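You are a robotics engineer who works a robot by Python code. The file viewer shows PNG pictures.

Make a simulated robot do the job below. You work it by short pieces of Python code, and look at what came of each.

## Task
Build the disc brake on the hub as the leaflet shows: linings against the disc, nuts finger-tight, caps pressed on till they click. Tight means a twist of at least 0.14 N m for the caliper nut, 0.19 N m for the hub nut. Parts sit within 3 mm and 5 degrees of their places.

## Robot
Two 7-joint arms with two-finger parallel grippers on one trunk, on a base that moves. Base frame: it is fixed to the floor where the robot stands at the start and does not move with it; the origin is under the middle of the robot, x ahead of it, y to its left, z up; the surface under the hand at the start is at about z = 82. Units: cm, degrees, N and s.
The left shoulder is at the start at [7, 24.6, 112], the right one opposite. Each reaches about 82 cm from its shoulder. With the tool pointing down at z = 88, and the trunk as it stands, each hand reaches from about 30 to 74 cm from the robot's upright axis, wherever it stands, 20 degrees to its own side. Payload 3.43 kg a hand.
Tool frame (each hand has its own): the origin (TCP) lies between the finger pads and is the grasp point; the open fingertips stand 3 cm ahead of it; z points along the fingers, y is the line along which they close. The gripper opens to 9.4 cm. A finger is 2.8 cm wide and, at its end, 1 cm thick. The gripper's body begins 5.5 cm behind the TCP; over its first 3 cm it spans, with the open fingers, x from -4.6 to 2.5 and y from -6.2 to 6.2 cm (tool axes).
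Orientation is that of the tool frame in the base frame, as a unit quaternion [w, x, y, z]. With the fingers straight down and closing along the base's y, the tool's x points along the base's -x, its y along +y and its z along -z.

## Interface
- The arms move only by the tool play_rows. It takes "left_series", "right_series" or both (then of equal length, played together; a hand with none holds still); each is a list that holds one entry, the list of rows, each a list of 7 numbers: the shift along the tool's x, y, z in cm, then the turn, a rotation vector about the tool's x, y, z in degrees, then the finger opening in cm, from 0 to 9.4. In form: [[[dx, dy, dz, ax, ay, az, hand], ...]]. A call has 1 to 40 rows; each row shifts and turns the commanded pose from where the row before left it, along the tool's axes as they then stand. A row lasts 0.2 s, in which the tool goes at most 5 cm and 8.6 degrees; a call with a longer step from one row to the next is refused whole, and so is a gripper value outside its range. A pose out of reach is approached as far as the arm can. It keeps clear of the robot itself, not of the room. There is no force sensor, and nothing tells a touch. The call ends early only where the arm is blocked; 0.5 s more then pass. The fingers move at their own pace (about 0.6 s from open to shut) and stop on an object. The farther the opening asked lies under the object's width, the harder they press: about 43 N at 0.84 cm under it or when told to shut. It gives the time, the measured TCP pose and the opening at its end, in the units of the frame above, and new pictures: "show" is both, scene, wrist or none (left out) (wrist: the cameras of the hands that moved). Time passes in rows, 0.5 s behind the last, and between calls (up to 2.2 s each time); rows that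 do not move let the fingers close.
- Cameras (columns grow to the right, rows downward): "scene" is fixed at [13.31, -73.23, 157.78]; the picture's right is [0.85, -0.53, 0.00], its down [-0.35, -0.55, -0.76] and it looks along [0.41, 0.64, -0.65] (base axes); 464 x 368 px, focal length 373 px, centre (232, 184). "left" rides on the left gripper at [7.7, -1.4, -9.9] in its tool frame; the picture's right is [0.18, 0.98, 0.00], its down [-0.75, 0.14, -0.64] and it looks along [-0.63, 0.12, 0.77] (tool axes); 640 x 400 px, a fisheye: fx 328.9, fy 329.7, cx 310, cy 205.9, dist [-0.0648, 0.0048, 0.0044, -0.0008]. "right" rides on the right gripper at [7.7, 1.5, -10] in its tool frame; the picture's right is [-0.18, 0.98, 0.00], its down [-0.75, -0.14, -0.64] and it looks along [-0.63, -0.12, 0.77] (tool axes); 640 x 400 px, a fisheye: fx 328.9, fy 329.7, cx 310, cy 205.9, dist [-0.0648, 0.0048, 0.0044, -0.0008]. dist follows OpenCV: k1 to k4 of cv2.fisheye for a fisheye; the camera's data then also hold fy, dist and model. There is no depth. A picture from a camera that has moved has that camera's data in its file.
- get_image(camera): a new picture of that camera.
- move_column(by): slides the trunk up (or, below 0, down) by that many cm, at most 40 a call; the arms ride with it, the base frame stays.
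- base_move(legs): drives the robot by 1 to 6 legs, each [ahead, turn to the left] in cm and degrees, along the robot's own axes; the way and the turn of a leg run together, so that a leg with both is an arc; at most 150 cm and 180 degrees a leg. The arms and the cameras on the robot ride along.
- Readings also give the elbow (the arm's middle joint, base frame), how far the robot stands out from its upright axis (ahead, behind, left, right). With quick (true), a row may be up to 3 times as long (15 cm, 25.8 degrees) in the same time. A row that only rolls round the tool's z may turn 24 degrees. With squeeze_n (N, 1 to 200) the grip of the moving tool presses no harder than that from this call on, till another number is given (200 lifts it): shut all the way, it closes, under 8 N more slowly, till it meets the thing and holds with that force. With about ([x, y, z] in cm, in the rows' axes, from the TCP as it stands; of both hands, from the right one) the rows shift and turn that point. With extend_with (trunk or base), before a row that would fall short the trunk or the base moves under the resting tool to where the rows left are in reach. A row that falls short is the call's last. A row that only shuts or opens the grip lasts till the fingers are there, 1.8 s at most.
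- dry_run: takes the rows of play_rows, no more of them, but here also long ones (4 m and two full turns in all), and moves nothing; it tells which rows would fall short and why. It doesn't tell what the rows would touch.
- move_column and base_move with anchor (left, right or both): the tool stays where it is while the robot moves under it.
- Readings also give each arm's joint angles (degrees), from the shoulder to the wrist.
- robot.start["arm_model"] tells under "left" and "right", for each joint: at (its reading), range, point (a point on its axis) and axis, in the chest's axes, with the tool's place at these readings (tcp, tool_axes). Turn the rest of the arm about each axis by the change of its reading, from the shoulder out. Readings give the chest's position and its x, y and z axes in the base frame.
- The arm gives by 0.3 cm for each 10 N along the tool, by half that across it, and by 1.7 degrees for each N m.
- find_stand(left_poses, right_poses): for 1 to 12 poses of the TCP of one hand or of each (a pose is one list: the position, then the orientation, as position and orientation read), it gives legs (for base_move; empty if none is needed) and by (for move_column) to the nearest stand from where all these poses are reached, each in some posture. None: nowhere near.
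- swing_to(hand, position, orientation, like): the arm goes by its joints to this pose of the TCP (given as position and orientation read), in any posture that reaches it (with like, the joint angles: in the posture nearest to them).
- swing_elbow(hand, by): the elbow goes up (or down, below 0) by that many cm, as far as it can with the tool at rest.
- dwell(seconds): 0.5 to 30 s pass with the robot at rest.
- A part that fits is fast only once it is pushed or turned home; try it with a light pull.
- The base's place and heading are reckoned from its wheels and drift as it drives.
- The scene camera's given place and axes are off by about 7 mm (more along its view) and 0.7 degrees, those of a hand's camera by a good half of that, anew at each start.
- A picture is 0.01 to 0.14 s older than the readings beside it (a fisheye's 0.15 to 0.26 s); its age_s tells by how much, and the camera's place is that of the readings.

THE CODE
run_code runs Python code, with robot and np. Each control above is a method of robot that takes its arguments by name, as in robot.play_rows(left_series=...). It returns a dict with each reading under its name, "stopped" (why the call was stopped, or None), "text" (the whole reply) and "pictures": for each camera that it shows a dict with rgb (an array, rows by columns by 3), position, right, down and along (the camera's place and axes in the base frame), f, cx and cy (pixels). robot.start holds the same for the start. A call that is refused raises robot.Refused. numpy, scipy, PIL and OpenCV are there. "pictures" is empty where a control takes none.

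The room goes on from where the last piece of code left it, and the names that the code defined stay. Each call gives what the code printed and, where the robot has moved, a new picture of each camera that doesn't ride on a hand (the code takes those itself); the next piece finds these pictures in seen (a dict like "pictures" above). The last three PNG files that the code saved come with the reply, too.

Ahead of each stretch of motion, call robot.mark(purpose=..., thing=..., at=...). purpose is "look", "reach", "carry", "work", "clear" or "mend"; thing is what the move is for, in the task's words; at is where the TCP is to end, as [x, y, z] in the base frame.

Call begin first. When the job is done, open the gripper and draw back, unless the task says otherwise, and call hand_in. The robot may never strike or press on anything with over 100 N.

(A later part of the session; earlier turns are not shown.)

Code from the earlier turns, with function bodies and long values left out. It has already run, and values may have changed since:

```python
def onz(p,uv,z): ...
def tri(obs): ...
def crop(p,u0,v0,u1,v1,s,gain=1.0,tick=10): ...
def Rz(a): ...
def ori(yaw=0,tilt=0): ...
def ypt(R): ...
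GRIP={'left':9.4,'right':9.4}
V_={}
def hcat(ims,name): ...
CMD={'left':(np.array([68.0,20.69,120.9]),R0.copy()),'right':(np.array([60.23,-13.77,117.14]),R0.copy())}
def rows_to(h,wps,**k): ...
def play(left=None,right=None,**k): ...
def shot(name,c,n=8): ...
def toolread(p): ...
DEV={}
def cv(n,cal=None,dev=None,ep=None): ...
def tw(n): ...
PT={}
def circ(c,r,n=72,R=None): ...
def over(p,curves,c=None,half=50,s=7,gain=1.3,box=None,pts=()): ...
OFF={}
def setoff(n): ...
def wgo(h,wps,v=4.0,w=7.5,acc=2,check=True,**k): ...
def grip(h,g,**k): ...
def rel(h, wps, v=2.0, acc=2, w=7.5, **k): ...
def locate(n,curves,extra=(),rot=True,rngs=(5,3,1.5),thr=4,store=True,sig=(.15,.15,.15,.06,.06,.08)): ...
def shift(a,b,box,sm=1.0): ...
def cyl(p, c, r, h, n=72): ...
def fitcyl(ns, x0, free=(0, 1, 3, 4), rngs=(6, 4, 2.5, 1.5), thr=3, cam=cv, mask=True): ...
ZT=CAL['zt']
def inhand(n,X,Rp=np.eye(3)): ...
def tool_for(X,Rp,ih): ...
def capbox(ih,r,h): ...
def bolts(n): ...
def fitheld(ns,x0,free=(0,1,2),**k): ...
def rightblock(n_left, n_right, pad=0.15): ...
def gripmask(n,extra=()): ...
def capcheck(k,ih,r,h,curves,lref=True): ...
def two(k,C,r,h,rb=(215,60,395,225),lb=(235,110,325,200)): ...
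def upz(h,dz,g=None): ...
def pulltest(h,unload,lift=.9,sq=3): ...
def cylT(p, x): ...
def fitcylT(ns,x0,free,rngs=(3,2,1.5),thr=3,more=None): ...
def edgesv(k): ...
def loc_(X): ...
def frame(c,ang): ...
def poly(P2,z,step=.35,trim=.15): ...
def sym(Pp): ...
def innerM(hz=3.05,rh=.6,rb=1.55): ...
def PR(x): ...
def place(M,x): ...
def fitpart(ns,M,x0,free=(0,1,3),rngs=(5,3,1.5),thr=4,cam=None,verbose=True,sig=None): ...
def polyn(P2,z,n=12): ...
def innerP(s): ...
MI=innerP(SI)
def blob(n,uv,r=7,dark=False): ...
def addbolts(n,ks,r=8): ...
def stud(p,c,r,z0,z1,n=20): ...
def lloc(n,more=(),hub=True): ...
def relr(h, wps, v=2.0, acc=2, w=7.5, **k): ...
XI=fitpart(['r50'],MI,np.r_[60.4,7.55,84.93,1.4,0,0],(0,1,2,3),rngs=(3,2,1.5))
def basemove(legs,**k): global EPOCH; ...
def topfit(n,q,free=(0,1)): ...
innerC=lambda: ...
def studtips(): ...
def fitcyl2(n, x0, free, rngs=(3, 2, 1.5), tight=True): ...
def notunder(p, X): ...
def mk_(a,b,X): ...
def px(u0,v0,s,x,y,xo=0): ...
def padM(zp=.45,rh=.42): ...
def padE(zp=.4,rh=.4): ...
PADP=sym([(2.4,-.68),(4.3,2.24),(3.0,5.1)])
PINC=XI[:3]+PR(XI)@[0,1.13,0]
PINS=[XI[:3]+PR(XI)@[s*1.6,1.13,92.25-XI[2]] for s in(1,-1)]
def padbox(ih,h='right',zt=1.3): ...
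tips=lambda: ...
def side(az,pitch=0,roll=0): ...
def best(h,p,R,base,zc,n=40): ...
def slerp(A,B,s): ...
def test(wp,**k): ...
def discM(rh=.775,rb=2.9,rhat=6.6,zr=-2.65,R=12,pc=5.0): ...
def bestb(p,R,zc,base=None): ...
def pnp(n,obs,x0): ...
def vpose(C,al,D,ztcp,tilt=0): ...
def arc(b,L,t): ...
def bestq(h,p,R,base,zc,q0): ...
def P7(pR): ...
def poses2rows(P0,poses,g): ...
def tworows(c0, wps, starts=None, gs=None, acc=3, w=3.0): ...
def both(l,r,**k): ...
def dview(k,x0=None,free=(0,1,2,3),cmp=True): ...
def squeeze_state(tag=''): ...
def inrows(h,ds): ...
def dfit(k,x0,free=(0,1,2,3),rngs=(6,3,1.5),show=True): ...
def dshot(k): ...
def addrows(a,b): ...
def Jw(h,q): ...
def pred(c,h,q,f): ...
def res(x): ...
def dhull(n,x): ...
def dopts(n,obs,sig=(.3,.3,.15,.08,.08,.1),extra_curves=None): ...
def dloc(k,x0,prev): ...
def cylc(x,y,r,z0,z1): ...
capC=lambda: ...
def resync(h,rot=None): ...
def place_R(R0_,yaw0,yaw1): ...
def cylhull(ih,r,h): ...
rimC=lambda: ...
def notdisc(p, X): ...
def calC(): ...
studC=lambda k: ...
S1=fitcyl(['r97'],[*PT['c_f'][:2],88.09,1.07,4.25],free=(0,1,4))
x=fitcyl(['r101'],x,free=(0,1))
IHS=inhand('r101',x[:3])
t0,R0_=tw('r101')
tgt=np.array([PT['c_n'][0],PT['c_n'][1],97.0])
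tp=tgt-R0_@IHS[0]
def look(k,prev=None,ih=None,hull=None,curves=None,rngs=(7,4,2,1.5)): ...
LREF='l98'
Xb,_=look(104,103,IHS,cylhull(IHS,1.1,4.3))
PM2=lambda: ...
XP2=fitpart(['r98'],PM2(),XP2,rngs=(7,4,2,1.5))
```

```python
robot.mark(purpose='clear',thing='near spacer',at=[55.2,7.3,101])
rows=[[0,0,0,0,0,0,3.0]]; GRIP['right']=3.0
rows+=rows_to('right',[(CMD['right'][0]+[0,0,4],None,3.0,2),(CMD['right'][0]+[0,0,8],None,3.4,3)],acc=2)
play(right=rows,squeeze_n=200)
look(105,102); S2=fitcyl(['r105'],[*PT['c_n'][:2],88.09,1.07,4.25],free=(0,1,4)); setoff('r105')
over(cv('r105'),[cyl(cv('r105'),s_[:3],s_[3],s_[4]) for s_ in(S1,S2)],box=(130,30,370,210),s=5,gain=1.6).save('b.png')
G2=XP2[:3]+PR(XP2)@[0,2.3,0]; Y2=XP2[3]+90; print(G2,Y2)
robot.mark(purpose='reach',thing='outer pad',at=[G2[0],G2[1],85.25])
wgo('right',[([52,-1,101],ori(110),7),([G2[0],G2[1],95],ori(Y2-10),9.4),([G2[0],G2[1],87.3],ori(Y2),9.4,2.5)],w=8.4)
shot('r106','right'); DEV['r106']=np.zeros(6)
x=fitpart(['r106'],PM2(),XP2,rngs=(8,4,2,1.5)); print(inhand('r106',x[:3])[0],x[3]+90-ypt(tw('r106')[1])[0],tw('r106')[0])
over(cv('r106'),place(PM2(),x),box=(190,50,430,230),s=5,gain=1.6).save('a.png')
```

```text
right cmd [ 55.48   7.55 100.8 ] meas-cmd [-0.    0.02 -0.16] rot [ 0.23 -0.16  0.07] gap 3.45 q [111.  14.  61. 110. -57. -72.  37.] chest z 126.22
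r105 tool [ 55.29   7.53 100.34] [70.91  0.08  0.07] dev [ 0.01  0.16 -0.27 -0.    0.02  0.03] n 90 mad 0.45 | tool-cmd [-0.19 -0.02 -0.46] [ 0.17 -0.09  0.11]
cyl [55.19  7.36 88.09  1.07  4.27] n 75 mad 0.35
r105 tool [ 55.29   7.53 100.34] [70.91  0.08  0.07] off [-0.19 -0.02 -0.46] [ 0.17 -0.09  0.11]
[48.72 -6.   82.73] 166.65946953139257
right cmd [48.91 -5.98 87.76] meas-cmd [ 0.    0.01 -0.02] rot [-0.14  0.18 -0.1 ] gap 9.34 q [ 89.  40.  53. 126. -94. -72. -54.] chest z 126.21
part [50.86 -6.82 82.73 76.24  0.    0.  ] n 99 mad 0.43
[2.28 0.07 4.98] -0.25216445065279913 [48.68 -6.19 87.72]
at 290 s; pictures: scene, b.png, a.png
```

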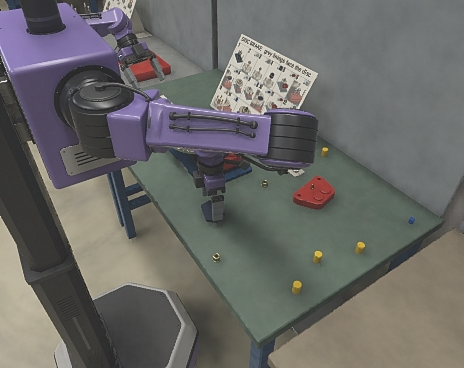

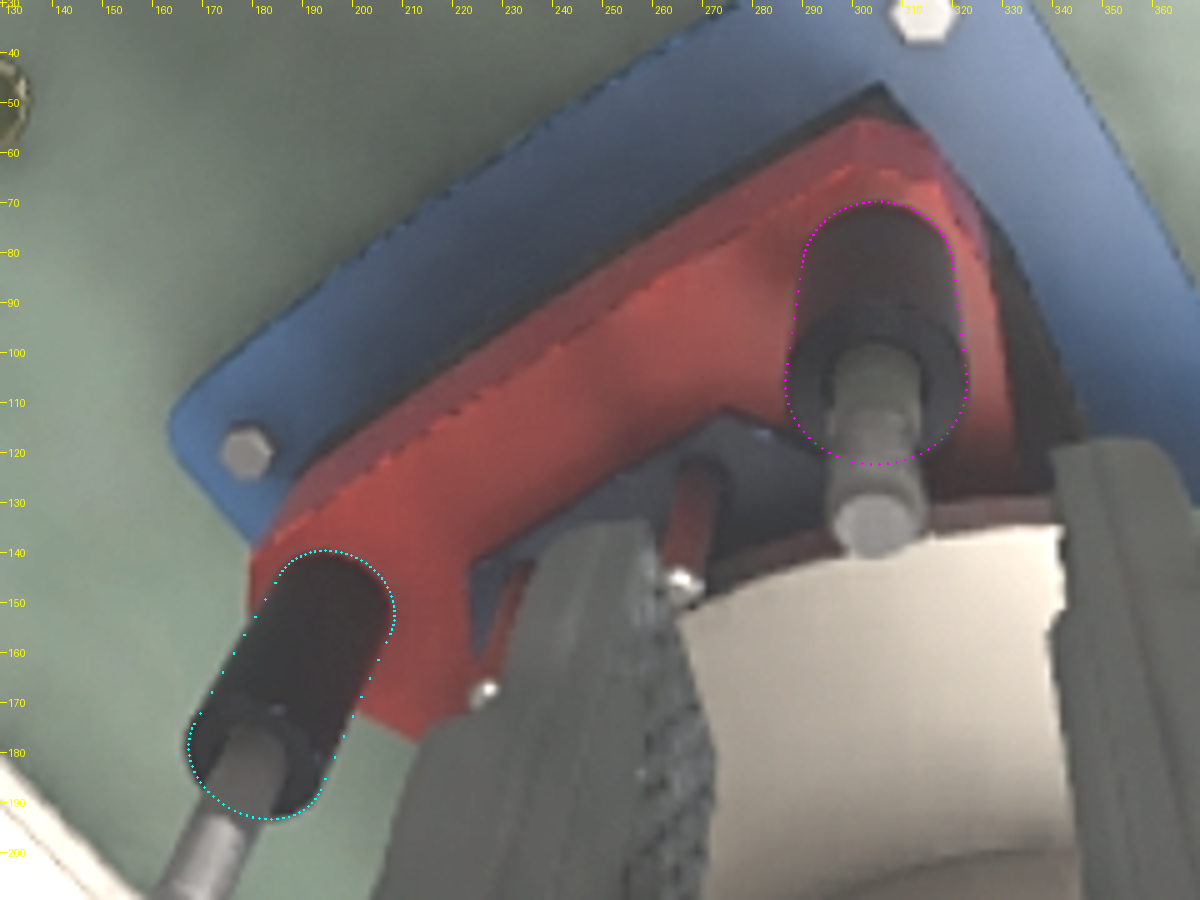

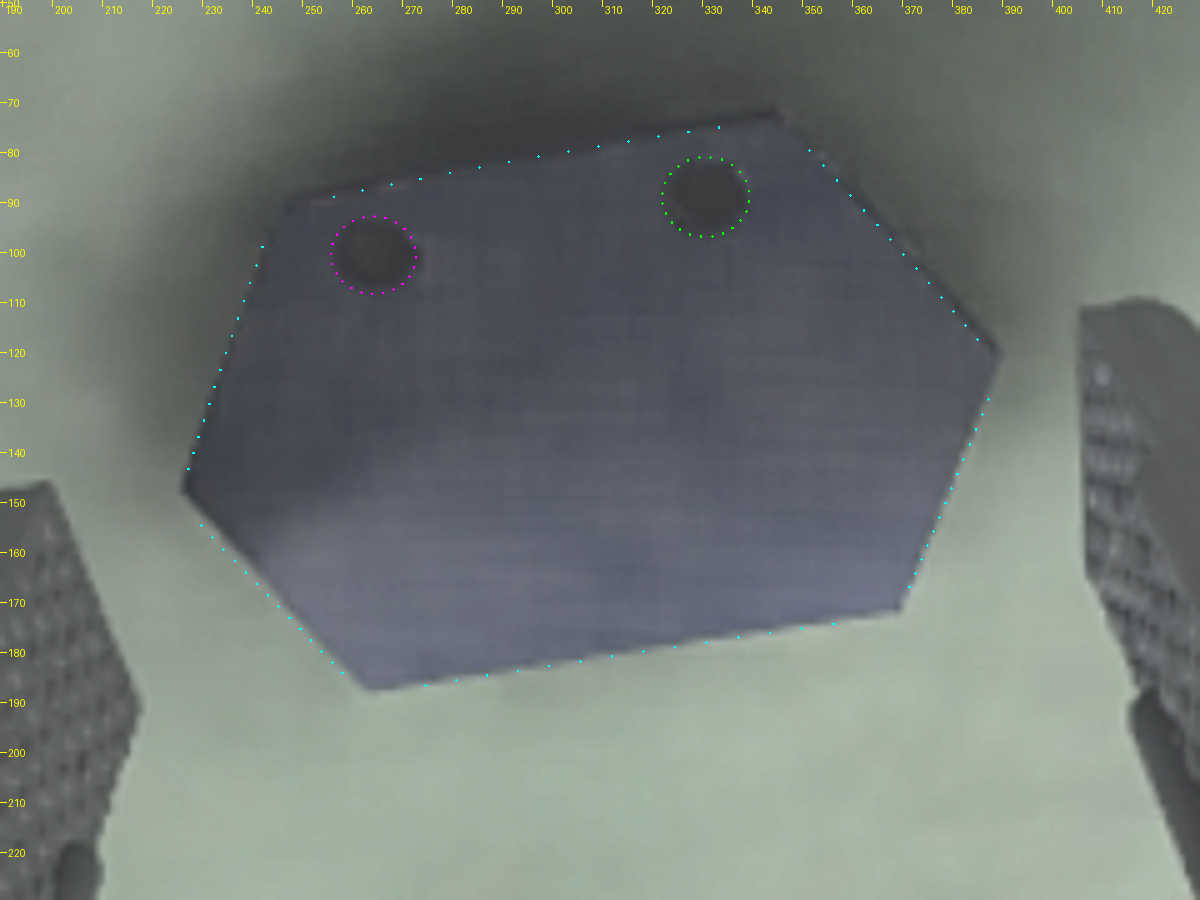

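```python
x=fitpart(['r106'],PM2(),x,free=(0,1,2,3)); ih=inhand('r106',x[:3])[0]; print(ih)
R=CMD['right'][1]; d=R@[0.02,.07,0]
rel('right',[(d+[0,0,-.8],9.4,1.2),(d+[0,0,-2.45],9.4,1.0)])
grip('right',0)
shot('r107','right'); DEV['r107']=np.zeros(6)
x=fitpart(['r107'],PM2(),x,free=(0,1,2,3),rngs=(6,3,1.5)); IHP=inhand('r107',x[:3],PR(x)); print(IHP[0],x[3]+90-ypt(tw('r107')[1])[0],tw('r107')[0])
over(cv('r107'),place(PM2(),x),box=(190,70,430,250),s=5,gain=1.8).save('a.png')
```

```text
part [50.83 -6.81 82.65 76.11  0.    0.  ] n 97 mad 0.46
[2.25 0.07 5.06]
right cmd [48.91 -6.05 85.31] meas-cmd [ 0.04  0.05 -0.04] rot [-0.14  0.18 -0.22] gap 9.34 q [ 86.  38.  52. 123. -98. -69. -54.] chest z 126.21
right cmd [48.91 -6.05 85.31] meas-cmd [ 0.01 -0.11 -0.12] rot [ 0.17 -0.09 -0.22] gap 8.5 q [ 86.  39.  52. 123. -98. -69. -54.] chest z 126.21
part [51.01 -6.91 82.96 76.29  0.    0.  ] n 63 mad 0.39
[ 2.25 -0.01  2.29] -0.12197212740878172 [48.82 -6.39 85.26]
at 293 s; pictures: scene, a.png
```

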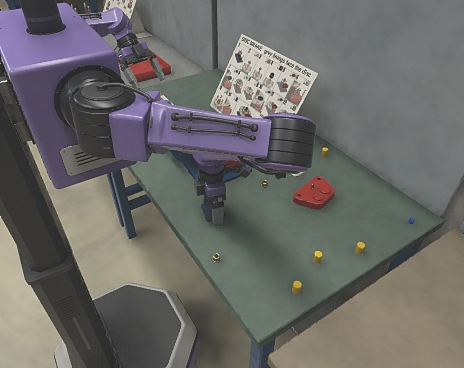

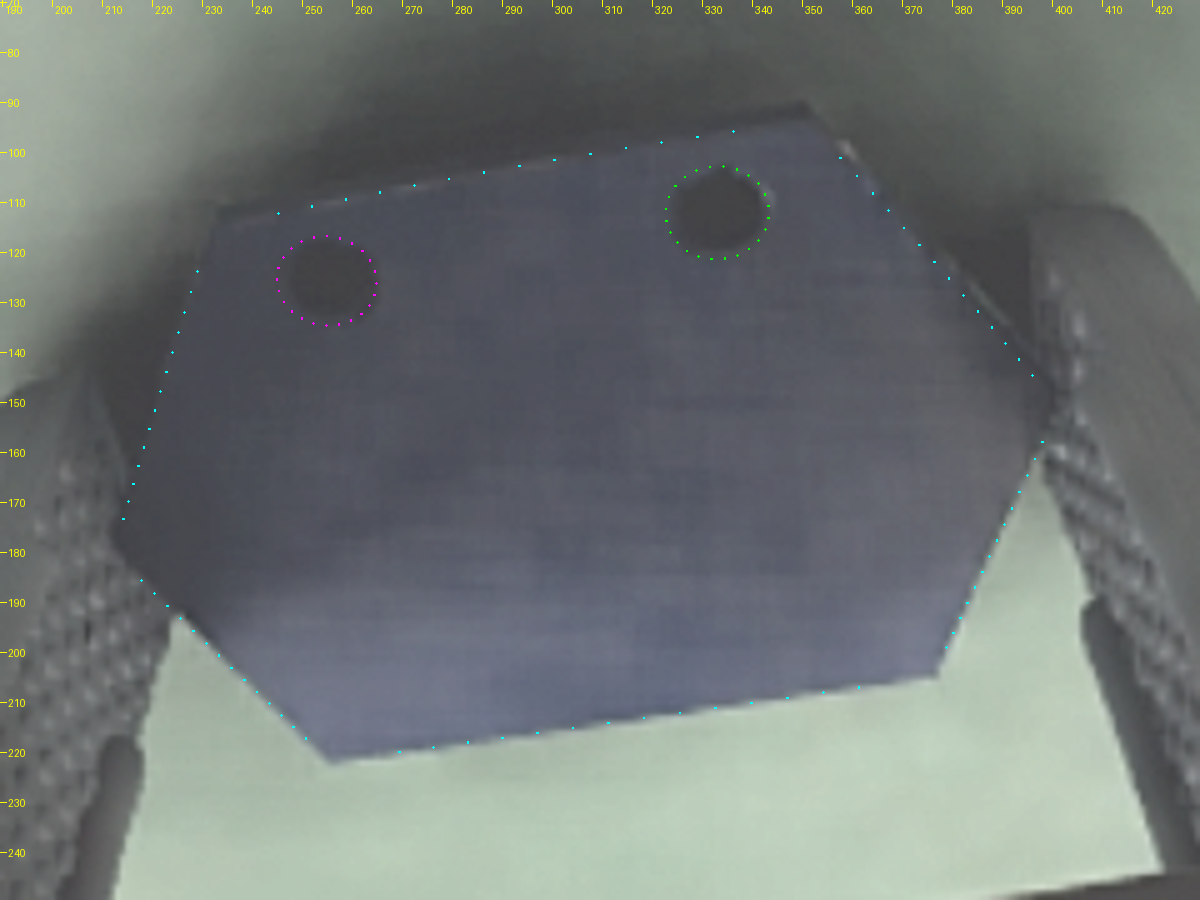

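```python
setoff('r107'); t0,R0_=tw('r107')
IHP=(np.array([2.22,-.01,2.4]),IHP[1])
tp,tR=tool_for([PINC[0],PINC[1],94.2],Rz(XI[3]),IHP); print(tp,ypt(tR))
robot.mark(purpose='carry',thing='outer pad',at=[tp[0],tp[1],94.2])
wgo('right',[(t0+[0,0,4],R0_,0,2),([52,-4,100.5],ori(135),0,4),(tp+[0,-1,4.5],tR,0,4),(tp+[0,0,2],tR,0,2),(tp,tR,0,1.2)],w=8.4)
def padhull(ih): return np.array([ih[0]+ih[1]@[a,b,z] for a,b in PADP for z in(-.8,.4)])
spC=lambda p:[cyl(p,s_[:3],s_[3],s_[4]) for s_ in(S1,S2)]
calC2=lambda:[(innerC()[0],notdisc)]+tips()+rimC()+[circ([s_[0],s_[1],92.35],1.07,36) for s_ in(S1,S2)]
Xb,Rb=look(108,None,IHP,padhull(IHP),curves=calC2()); print(PINC)
x=fitpart(['r108'],PM2(),np.r_[Xb,np.degrees(np.arctan2(Rb[1,0],Rb[0,0])),0,0],free=(0,1,2,3)); print(inhand('r108',x[:3])[0])
over(cv('r108'),place(PM2(),x)+[circ(p,.27,12) for p in PINS]+[c_[0] if isinstance(c_,tuple) else c_ for c_ in calC2()],box=(140,10,460,240),s=4,gain=1.6).save('a.png')
```

```text
r107 tool [48.82 -6.39 85.26] [166.41  -0.04   0.06] off [-0.09 -0.34 -0.06] [ 0.1  -0.12 -0.14]
[60.32 10.89 96.6 ] [91.54 -0.04  0.06]
right cmd [60.41 11.24 96.65] meas-cmd [-0.02 -0.07 -0.09] rot [ 0.06 -0.27 -0.06] gap 8.5 q [100.   6.  62.  92. -58. -75.  10.] chest z 126.21
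r108 tool [60.3  11.22 96.67] [91.8  -0.18 -0.08] dev [ 0.    0.26  0.12  0.   -0.    0.1 ] n 121 mad 0.48 | tool-cmd [-0.11 -0.02  0.01] [-0.03 -0.27  0.12]
part [60.39  9.   94.27] axis [-0.  0.  1.]
[60.38  8.67 84.93]
part [60.36  8.97 94.37  0.71  0.    0.  ] n 76 mad 0.47
[2.24 0.02 2.3 ]
at 296 s; pictures: scene, a.png
```

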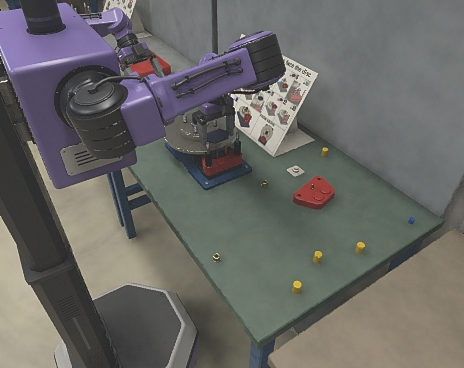

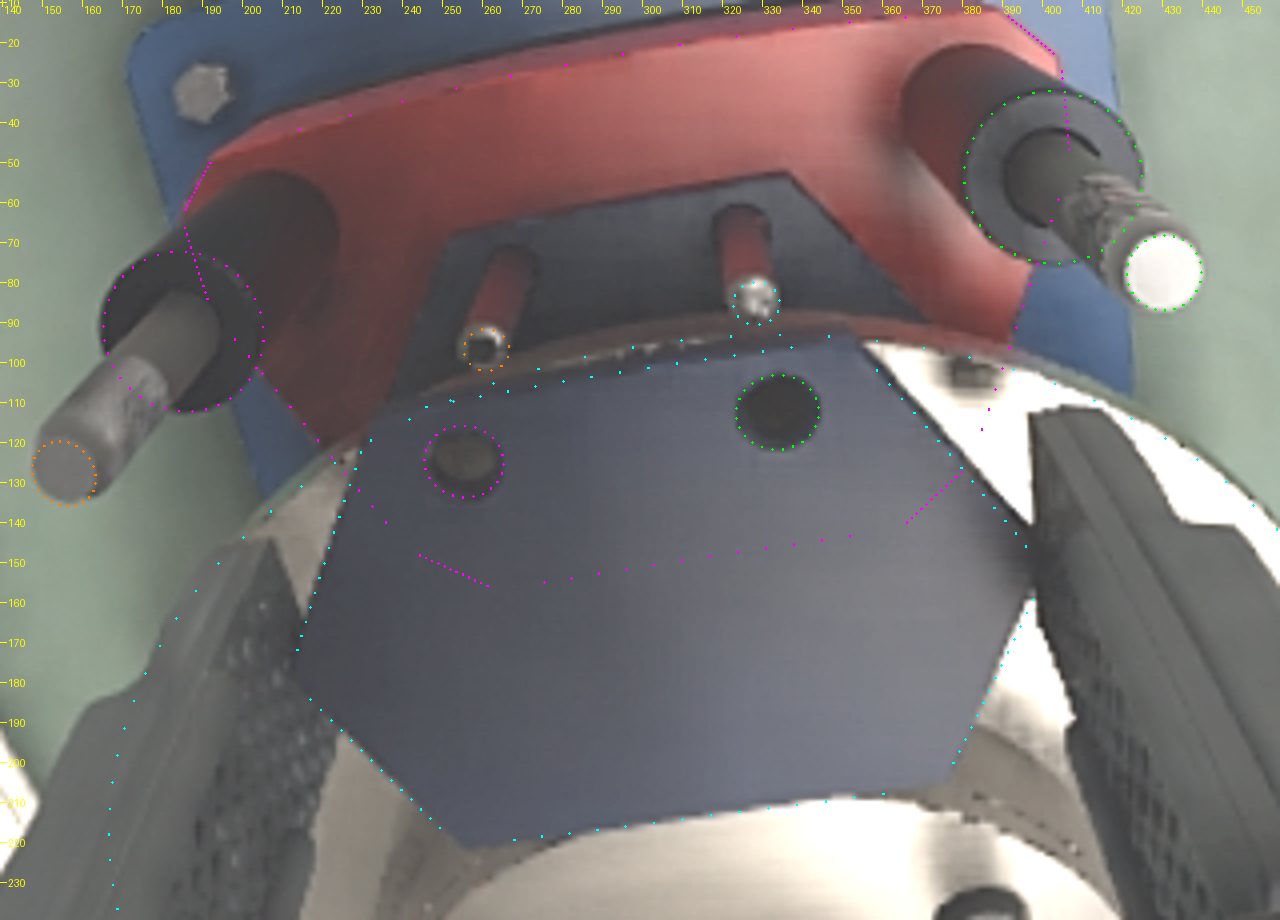

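```python
IHP=inhand('r108',x[:3],PR(x))
relr('right',[([0.01,-.3,-1.0],[0,0,.5],.6),([0.01,-.3,-1.75],[0,0,.5],.5)])
Xb,Rb=look(109,108,IHP,padhull(IHP),curves=calC2()); print(PINC)
x=fitpart(['r109'],PM2(),np.r_[Xb,np.degrees(np.arctan2(Rb[1,0],Rb[0,0])),0,0],free=(0,1,2,3)); print(inhand('r109',x[:3])[0])
over(cv('r109'),place(PM2(),x)+[circ(p,.27,12) for p in PINS],box=(220,60,380,150),s=8,gain=1.8).save('a.png')
```

```text
right cmd [60.42 10.94 94.9 ] meas-cmd [-0.02  0.   -0.02] rot [-0.02 -0.19 -0.07] gap 8.5 q [ 99.   6.  61.  91. -60. -73.   9.] chest z 126.21
r109 tool [60.31 10.89 94.77] [92.32 -0.22 -0.01] dev [ 0.07  0.19 -0.12  0.   -0.02  0.14] n 99 mad 0.41 | tool-cmd [-0.11 -0.04 -0.14] [-0.07 -0.2   0.15]
part [60.38  8.65 92.48] axis [0. 0. 1.]
[60.38  8.67 84.93]
part [60.4   8.7  92.44  1.96  0.    0.  ] n 80 mad 0.34
[ 2.19 -0.    2.34]
at 298 s; pictures: scene, a.png
```

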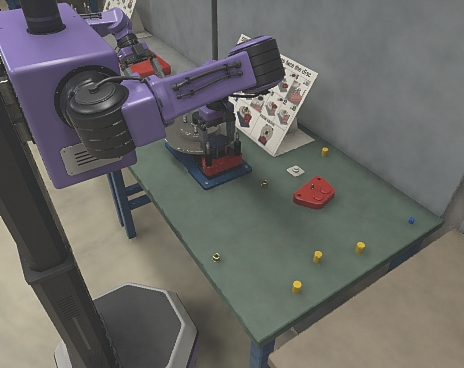

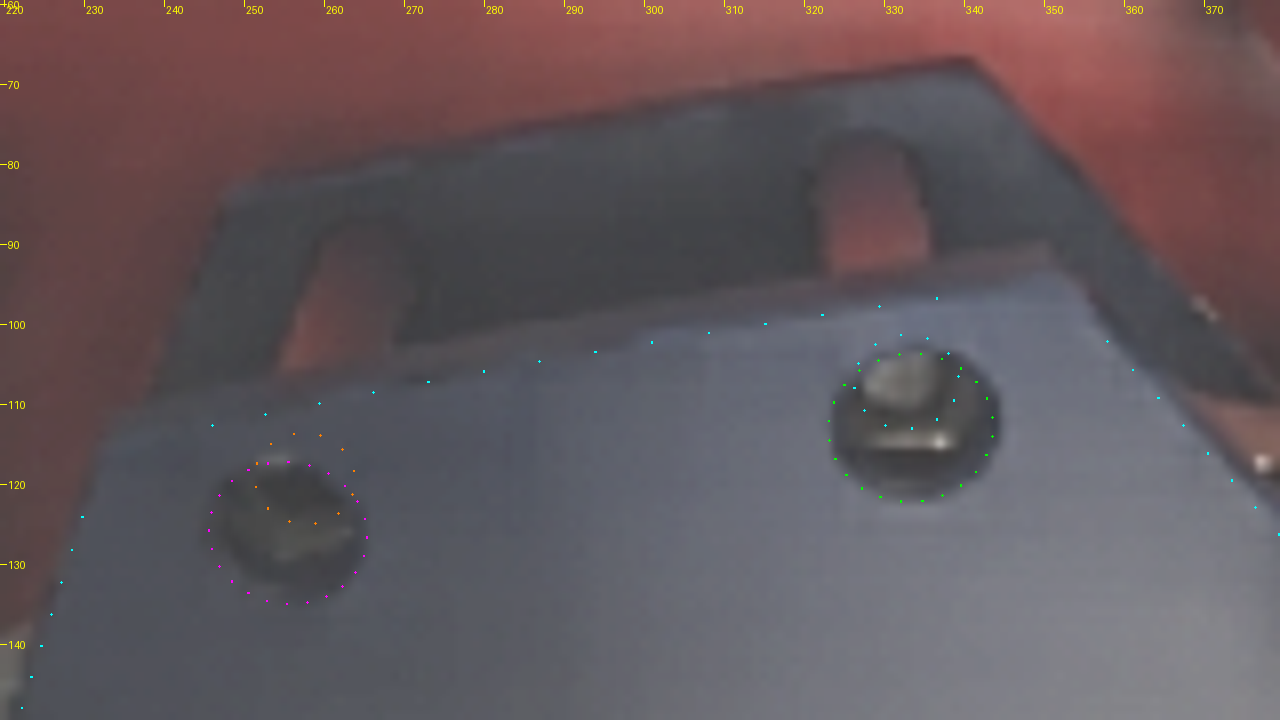

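```python
rel('right',[([0,-.02,-.9],0,.3)])
Xb,Rb=look(110,109,IHP,padhull(IHP),curves=calC2()); print(PINC)
x=fitpart(['r110'],PM2(),np.r_[Xb,np.degrees(np.arctan2(Rb[1,0],Rb[0,0])),0,0],free=(0,1,2,3)); print(inhand('r110',x[:3])[0])
over(cv('r110'),place(PM2(),x),box=(180,50,430,240),s=5,gain=1.8).save('a.png')
```

```text
right cmd [60.42 10.92 94.  ] meas-cmd [0.01 0.   0.2 ] rot [0.3  0.14 0.09] gap 8.5 q [ 98.   5.  60.  90. -61. -72.   8.] chest z 126.23
r110 tool [60.33 10.91 94.23] [92.39  0.07  0.36] dev [ 0.1   0.21 -0.03 -0.04  0.    0.09] n 99 mad 0.51 | tool-cmd [-0.09 -0.    0.22] [0.2  0.18 0.21]
part [60.38  8.68 91.92] axis [ 0.01 -0.    1.  ]
[60.38  8.67 84.93]
part [60.39  8.7  91.92  1.96  0.    0.  ] n 71 mad 0.33
[2.22 0.01 2.31]
at 299 s; pictures: scene, a.png
```

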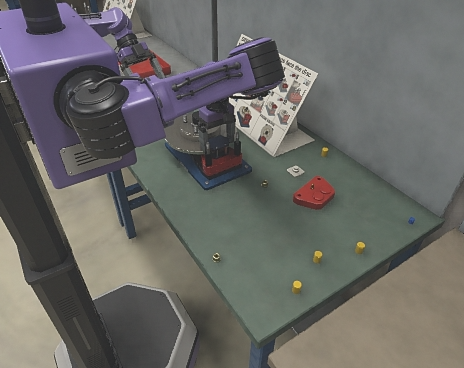

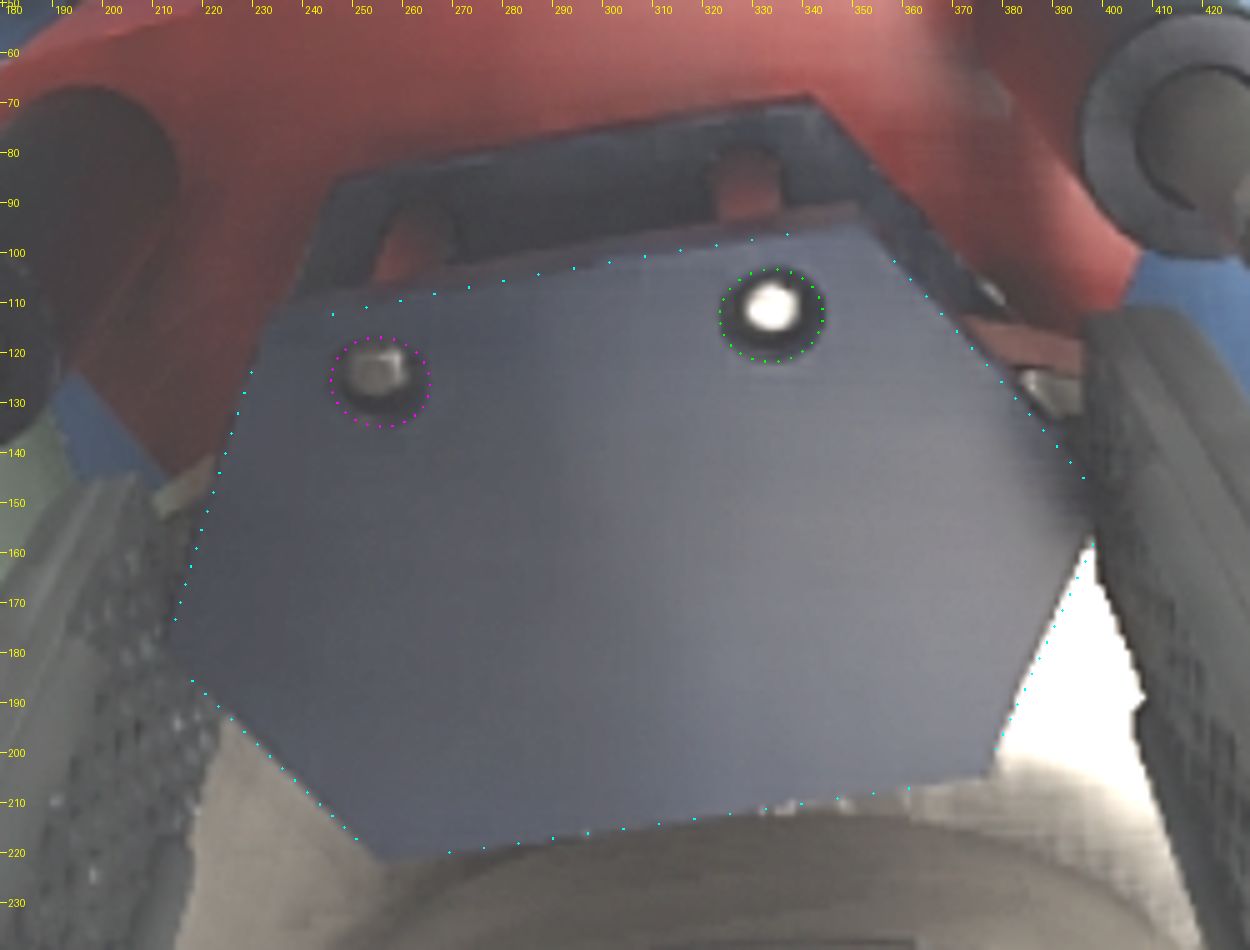

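```python
robot.mark(purpose='clear',thing='outer pad',at=[60.3,10.9,102])
rows=[[0,0,0,0,0,0,9.4]]; GRIP['right']=9.4
rows+=rows_to('right',[(CMD['right'][0]+[0,0,3],None,9.4,2),(CMD['right'][0]+[0,0,8],None,9.4,3)],acc=2)
play(right=rows)
look(111,108,curves=calC2())
XPo=fitpart(['r111'],PM2(),np.r_[PINC[:2],91.92,XI[3],0,0],free=(0,1,2,3))
over(cv('r111'),place(PM2(),XPo),box=(160,0,440,180),s=4,gain=1.6).save('b.png')
print([m[[0,-1]].round(2).tolist() for m in MI][:1]); print(MI[0][::12,:2].round(2))
hl={'r58':[(447.5,25.5),(454,130)],'r98':[(143.5,144.5),(110,185)]}
for i in range(2): print(tri([(cv(n),np.array(u[i],float)) for n,u in hl.items()]))
hcat([crop(V_['r58'],360,0,480,150,5,gain=1.4),crop(V_['r98'],65,95,175,200,7,gain=1.4)],'a.png')
```

```text
right cmd [ 60.42  10.92 102.  ] meas-cmd [-0.01 -0.16 -0.01] rot [-0.02 -0.19  0.09] gap 9.39 q [106.   8.  65.  95. -52. -80.  10.] chest z 126.17
r111 tool [ 60.36  10.81 101.72] [92.39 -0.22 -0.  ] dev [ 0.1   0.19 -0.29  0.01  0.01  0.1 ] n 122 mad 0.52 | tool-cmd [-0.06 -0.1  -0.28] [-0.07 -0.19  0.21]
part [60.41  8.69 91.79  1.78  0.    0.  ] n 96 mad 0.35
[[[5.86, -1.51, 3.16], [4.38, -1.6, 3.16]]]
[[ 5.86 -1.51]
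 [ 6.57 -0.62]
 [ 6.34  1.41]
 [ 4.47  5.87]
 [ 2.55  6.79]
 [-3.5   6.67]
 [-4.85  5.15]
 [-6.57  0.63]
 [-6.48 -0.91]
 [-4.38 -1.6 ]]
(array([ 72.72, -14.92,  84.65]), [0.13470463774182964, 0.09796875083055274])
(array([ 82.78, -12.35,  84.72]), [0.3604383973977511, 0.25674531366525544])
at 302 s; pictures: scene, b.png, a.png
```

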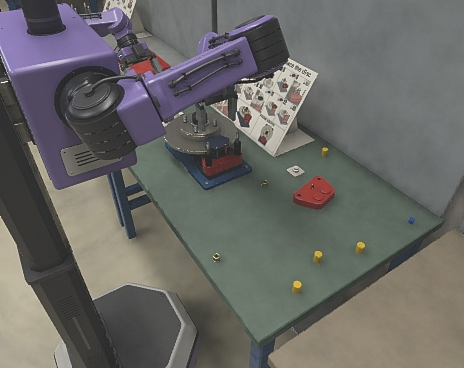

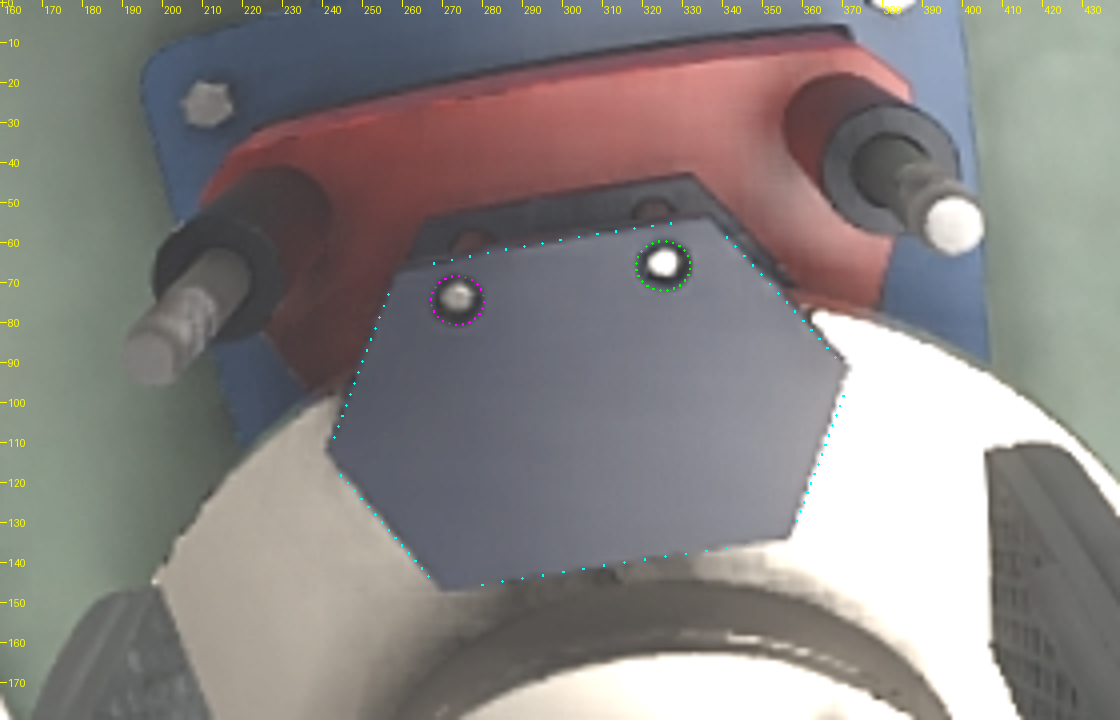

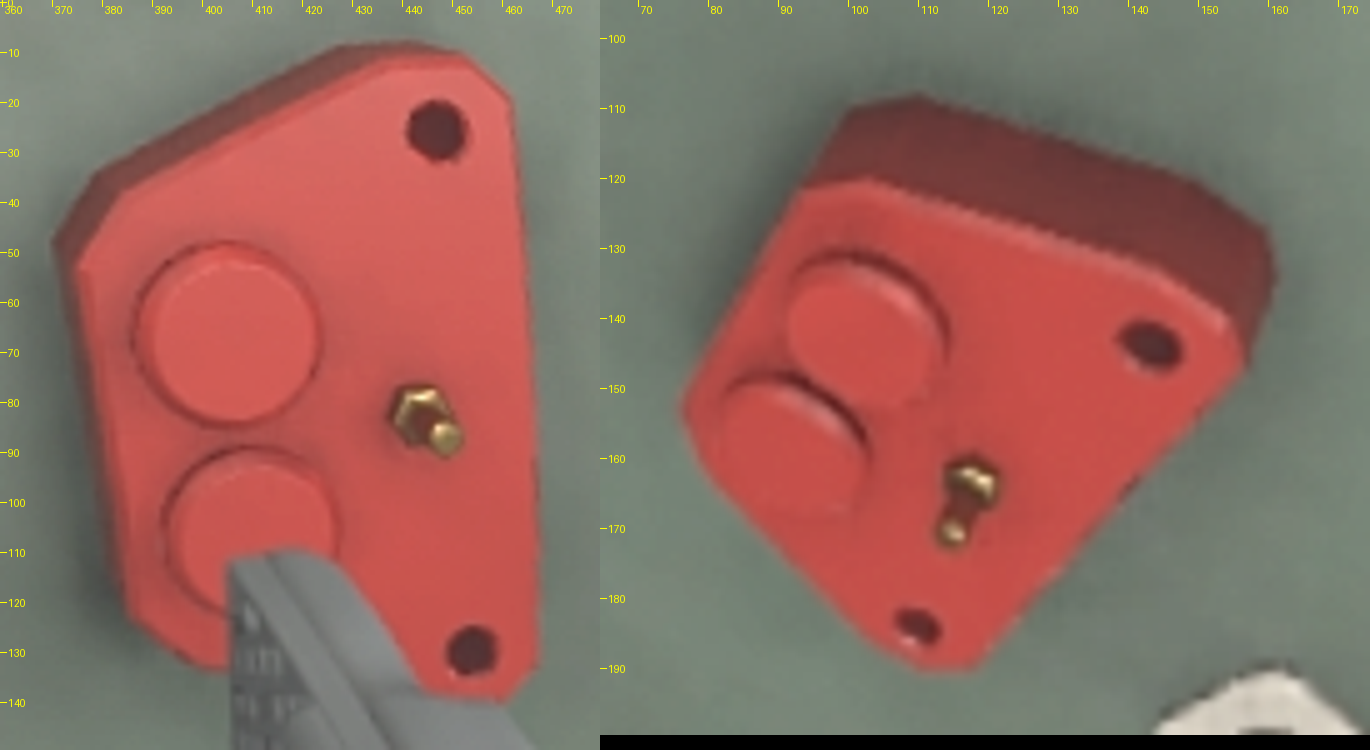

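```python
setoff('r111'); OFF['right']=(np.array([-.1,-.15,-.1]),OFF['right'][1])
TO=2.72
MO=[m-[0,0,3.16-TO] for m in MI[:3]]
XO=fitpart(['r58','r98'],MO,np.array([77.75,-13.63,ZT,194.3,0,0]),free=(0,1,2,3))
GO=XO[:3]+PR(XO)@[0,2.6,0]; YO=XO[3]-180; print(GO,YO)
robot.mark(purpose='reach',thing='outer caliper half',at=[GO[0],GO[1],86.4])
wgo('right',[([66,-2,101.5],ori(60),9.4),([GO[0]-1,GO[1]+1,95],ori(YO+5),9.4),([GO[0],GO[1],89],ori(YO),9.4,2.5)],w=8.4)
shot('r112','right'); DEV['r112']=np.zeros(6)
x=fitpart(['r112'],MO,XO,free=(0,1,2,3),rngs=(8,4,2,1.5)); print(inhand('r112',x[:3])[0],x[3]-180-ypt(tw('r112')[1])[0],tw('r112')[0])
over(cv('r112'),place(MO,x),box=(160,0,460,260),s=4,gain=1.4).save('a.png')
```

```text
r111 tool [ 60.36  10.81 101.72] [92.39 -0.22 -0.  ] off [-0.06 -0.1  -0.28] [-0.07 -0.19  0.21]
part [ 77.82 -13.64  81.7  194.02   0.     0.  ] n 231 mad 0.34
[ 78.45 -16.17  81.7 ] 14.022819489521169
right cmd [ 78.55 -16.02  89.1 ] meas-cmd [-0.08  0.04 -0.02] rot [-0.1   0.03 -0.14] gap 9.39 q [ 91.  23.  50.  58. -46. -68.  32.] chest z 126.29
part [ 77.84 -13.72  81.5  193.99   0.     0.  ] n 126 mad 0.31
[-0.16  2.5   7.5 ] 0.22978515470475003 [ 78.32 -16.18  89.  ]
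at 305 s; pictures: scene, a.png
```

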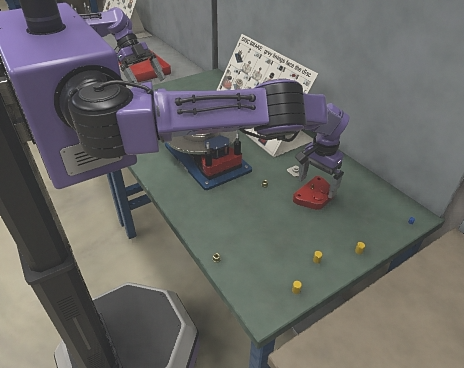

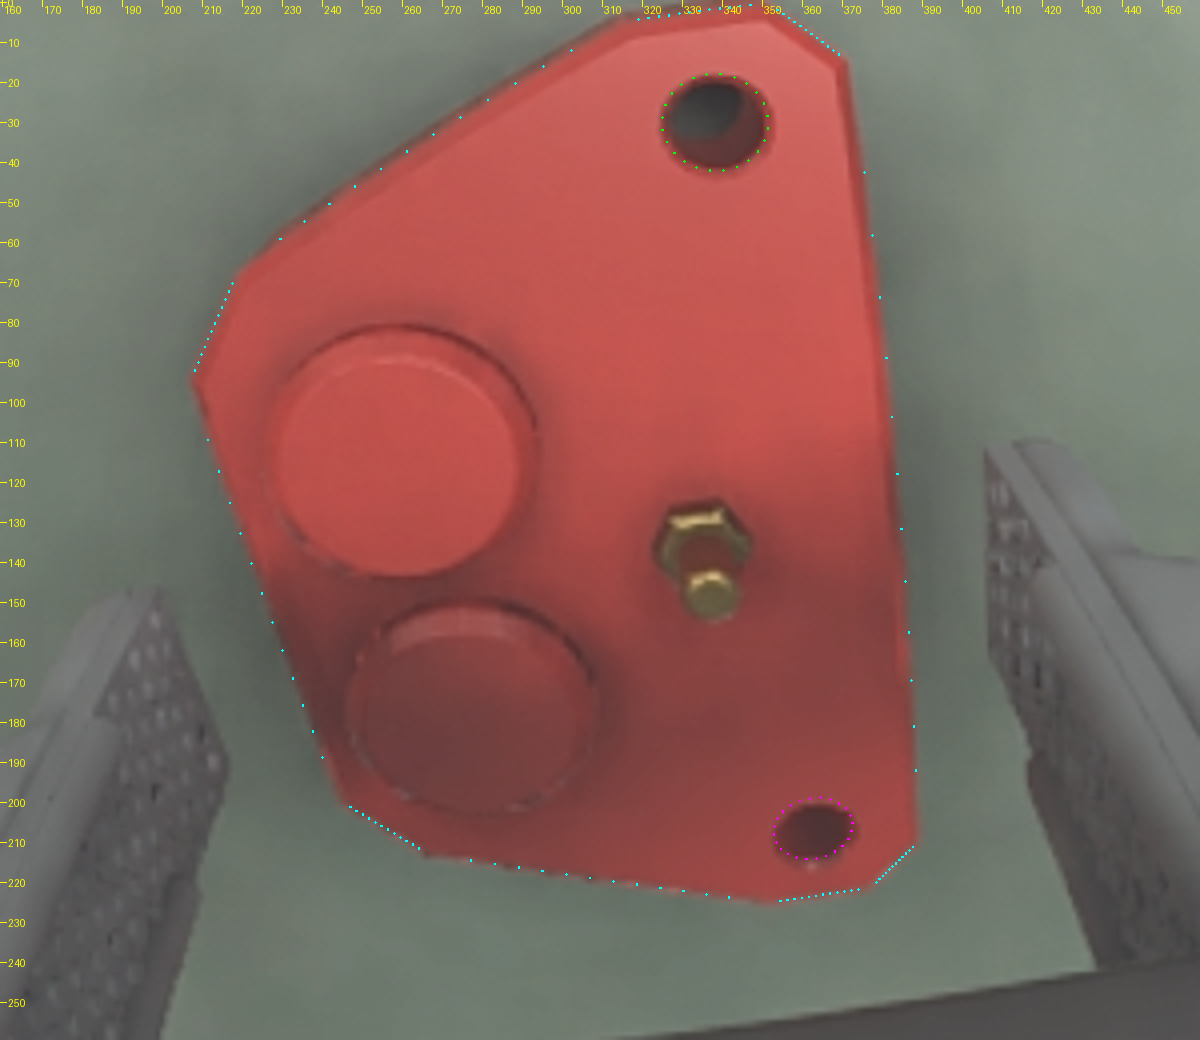

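```python
c_=cv('r112')
hol=[circ([5.2*s,0,0],.6,32) for s in(1,-1)]
xh=fitpart(['r112'],hol,x+[0,0,2.95,0,0,0],free=(0,1,2,3),rngs=(3,2,1.5)); print('top',xh[2])
fitpart(['r112','r58','r98'],hol,xh,free=(0,1,2,3),rngs=(3,2,1.5))
for z in(81.7,81.93,82.1): print(z,onz(c_,np.array([334.5,22.5]),z),xh[:3]+PR(xh)@[5.2,0,0])
BL=tri([(cv('r112'),np.array([337.2,148.8])),(cv('r58'),np.array([448.8,87.])),(cv('r98'),np.array([114.8,170.6]))]); print(BL,PR(xh).T@(BL[0]-xh[:3]))
over(c_,place(hol+[circ([5.2,0,-2.55],.6,32)],xh),box=(310,0,380,60),s=12,gain=1.8).save('a.png')
hcat([crop(V_['r59'],590,80,640,150,8,gain=1.6),crop(V_['r112'],310,115,365,165,11,gain=1.8),crop(V_['r98'],103,152,130,180,20,gain=1.6)],'b.png')
```

```text
part [ 77.8  -13.74  84.35 194.05   0.     0.  ] n 52 mad 0.44
top 84.35439700321331
part [ 77.77 -13.72  84.51 193.84   0.     0.  ] n 127 mad 0.47
81.7 [ 72.74 -14.96  81.7 ] [ 72.75 -15.    84.35]
81.93 [ 72.71 -14.98  81.93] [ 72.75 -15.    84.35]
82.1 [ 72.69 -14.99  82.1 ] [ 72.75 -15.    84.35]
(array([ 78.01, -14.65,  86.09]), [0.9396971489310703, 0.7269245411712338, 0.24345798390918333]) [0.02 0.94 1.74]
at 305 s; pictures: a.png, b.png
```

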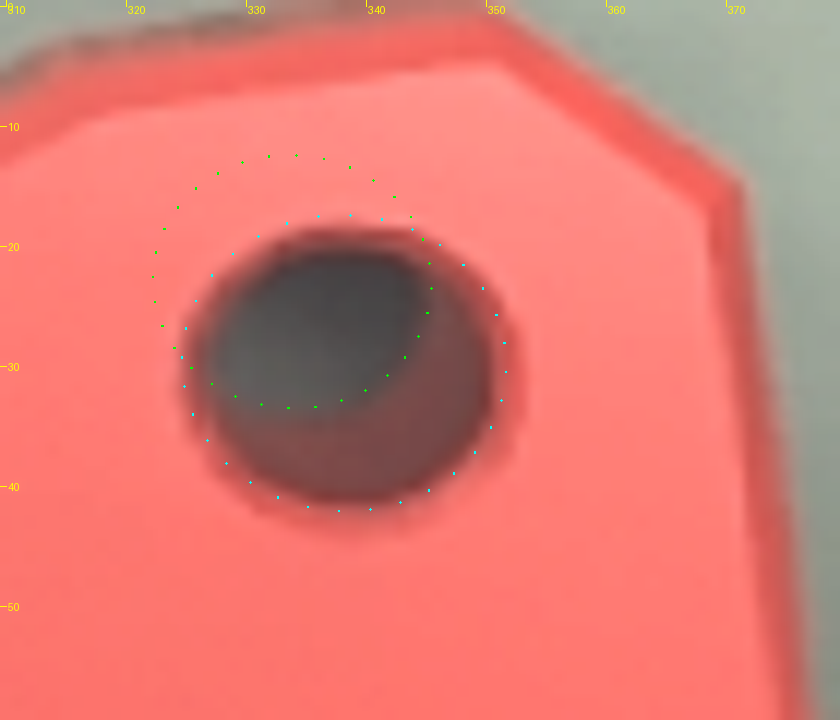

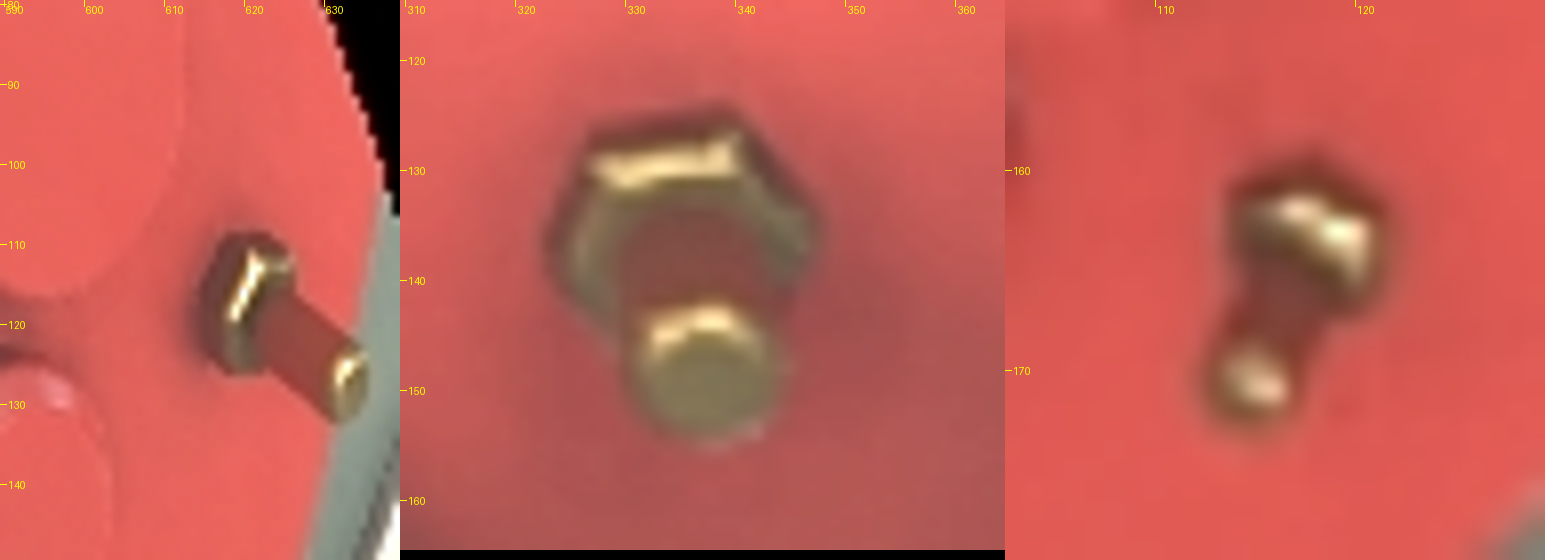

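```python
TO=2.55
MO=[MI[0]-[0,0,3.16-TO+.22]]+[circ([5.2*s,0,TO],.6,32) for s in(1,-1)]
R=CMD['right'][1]; d=R@[-.14,-.1,0]
relr('right',[(d+[0,0,-1.2],[0,0,.2],1.2),(d+[0,0,-2.65],[0,0,.2],1.0)])
grip('right',0)
shot('r113','right'); DEV['r113']=np.zeros(6)
x=fitpart(['r113'],MO,np.r_[77.8,-13.72,ZT,194,0,0],free=(0,1,2,3),rngs=(6,3,1.5)); IHO=inhand('r113',x[:3],PR(x)); print(IHO[0],x[3]-180-ypt(tw('r113')[1])[0],tw('r113')[0])
over(cv('r113'),place(MO,x),box=(160,0,460,270),s=4,gain=1.4).save('a.png')
```

```text
right cmd [ 78.71 -16.08  86.45] meas-cmd [ 0.05 -0.03  0.02] rot [-0.21  0.02 -0.34] gap 9.39 q [ 87.  20.  50.  52. -46. -66.  29.] chest z 126.29
right cmd [ 78.71 -16.08  86.45] meas-cmd [ 0.02  0.   -0.01] rot [-0.21  0.02 -0.23] gap 8.42 q [ 87.  20.  50.  52. -46. -66.  29.] chest z 126.29
part [ 77.82 -13.82  82.13 194.47   0.     0.  ] n 88 mad 0.33
[0.18 2.59 4.29] 0.6066311095080223 [ 78.63 -16.29  86.42]
at 307 s; pictures: scene, a.png
```

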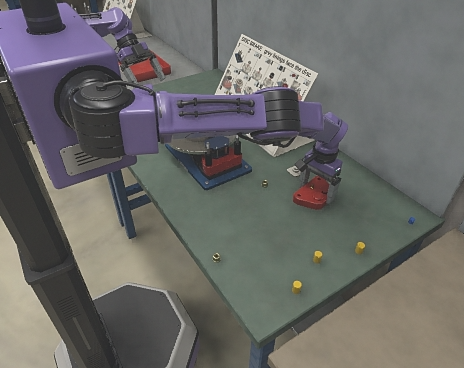

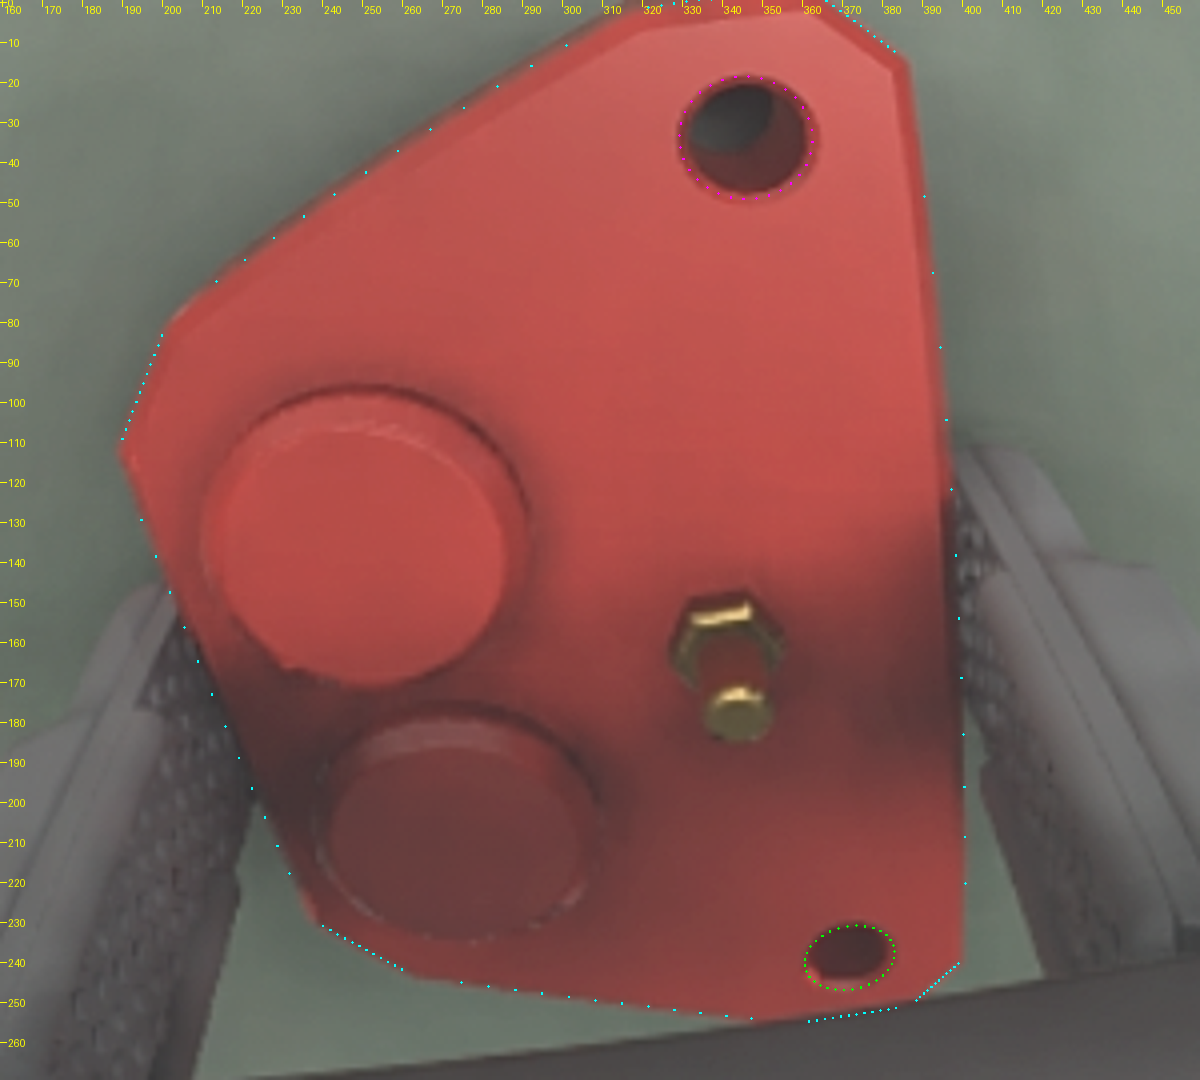

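```python
setoff('r113'); t0,R0_=tw('r113')
tp,tR=tool_for([XI[0],XI[1],96.9],Rz(XI[3]),IHO); print(tp,ypt(tR))
robot.mark(purpose='carry',thing='outer caliper half',at=[tp[0],tp[1],96.65])
rel('right',[([0,0,3],0,1.2)])
shot('r114','right'); DEV['r114']=np.zeros(6)
t,R=tw('r114'); Rp_=R@IHO[1]; x=fitpart(['r114'],MO,np.r_[t+R@IHO[0],np.degrees(np.arctan2(Rp_[1,0],Rp_[0,0])),0,0],free=(0,1,2,3)); print(inhand('r114',x[:3])[0])
for box in((322,10,370,58),(320,140,362,190)): print(shift(V_['r113']['rgb'],V_['r114']['rgb'],box))
```

```text
r113 tool [ 78.63 -16.29  86.42] [13.86 -0.27 -0.06] off [-0.08 -0.21 -0.03] [-0.2   0.05 -0.15]
[ 60.18  10.13 101.19] [-179.19   -0.27   -0.06]
right cmd [ 78.71 -16.08  89.45] meas-cmd [-0.02 -0.13 -0.18] rot [-0.11  0.15 -0.23] gap 8.42 q [ 91.  23.  50.  57. -46. -69.  32.] chest z 126.3
part [  77.71  -13.94   85.07 -165.39    0.      0.  ] n 88 mad 0.31
[0.19 2.59 4.29]
[ 0.4  -0.02]
[-0.03  0.04]
at 308 s; pictures: scene
```

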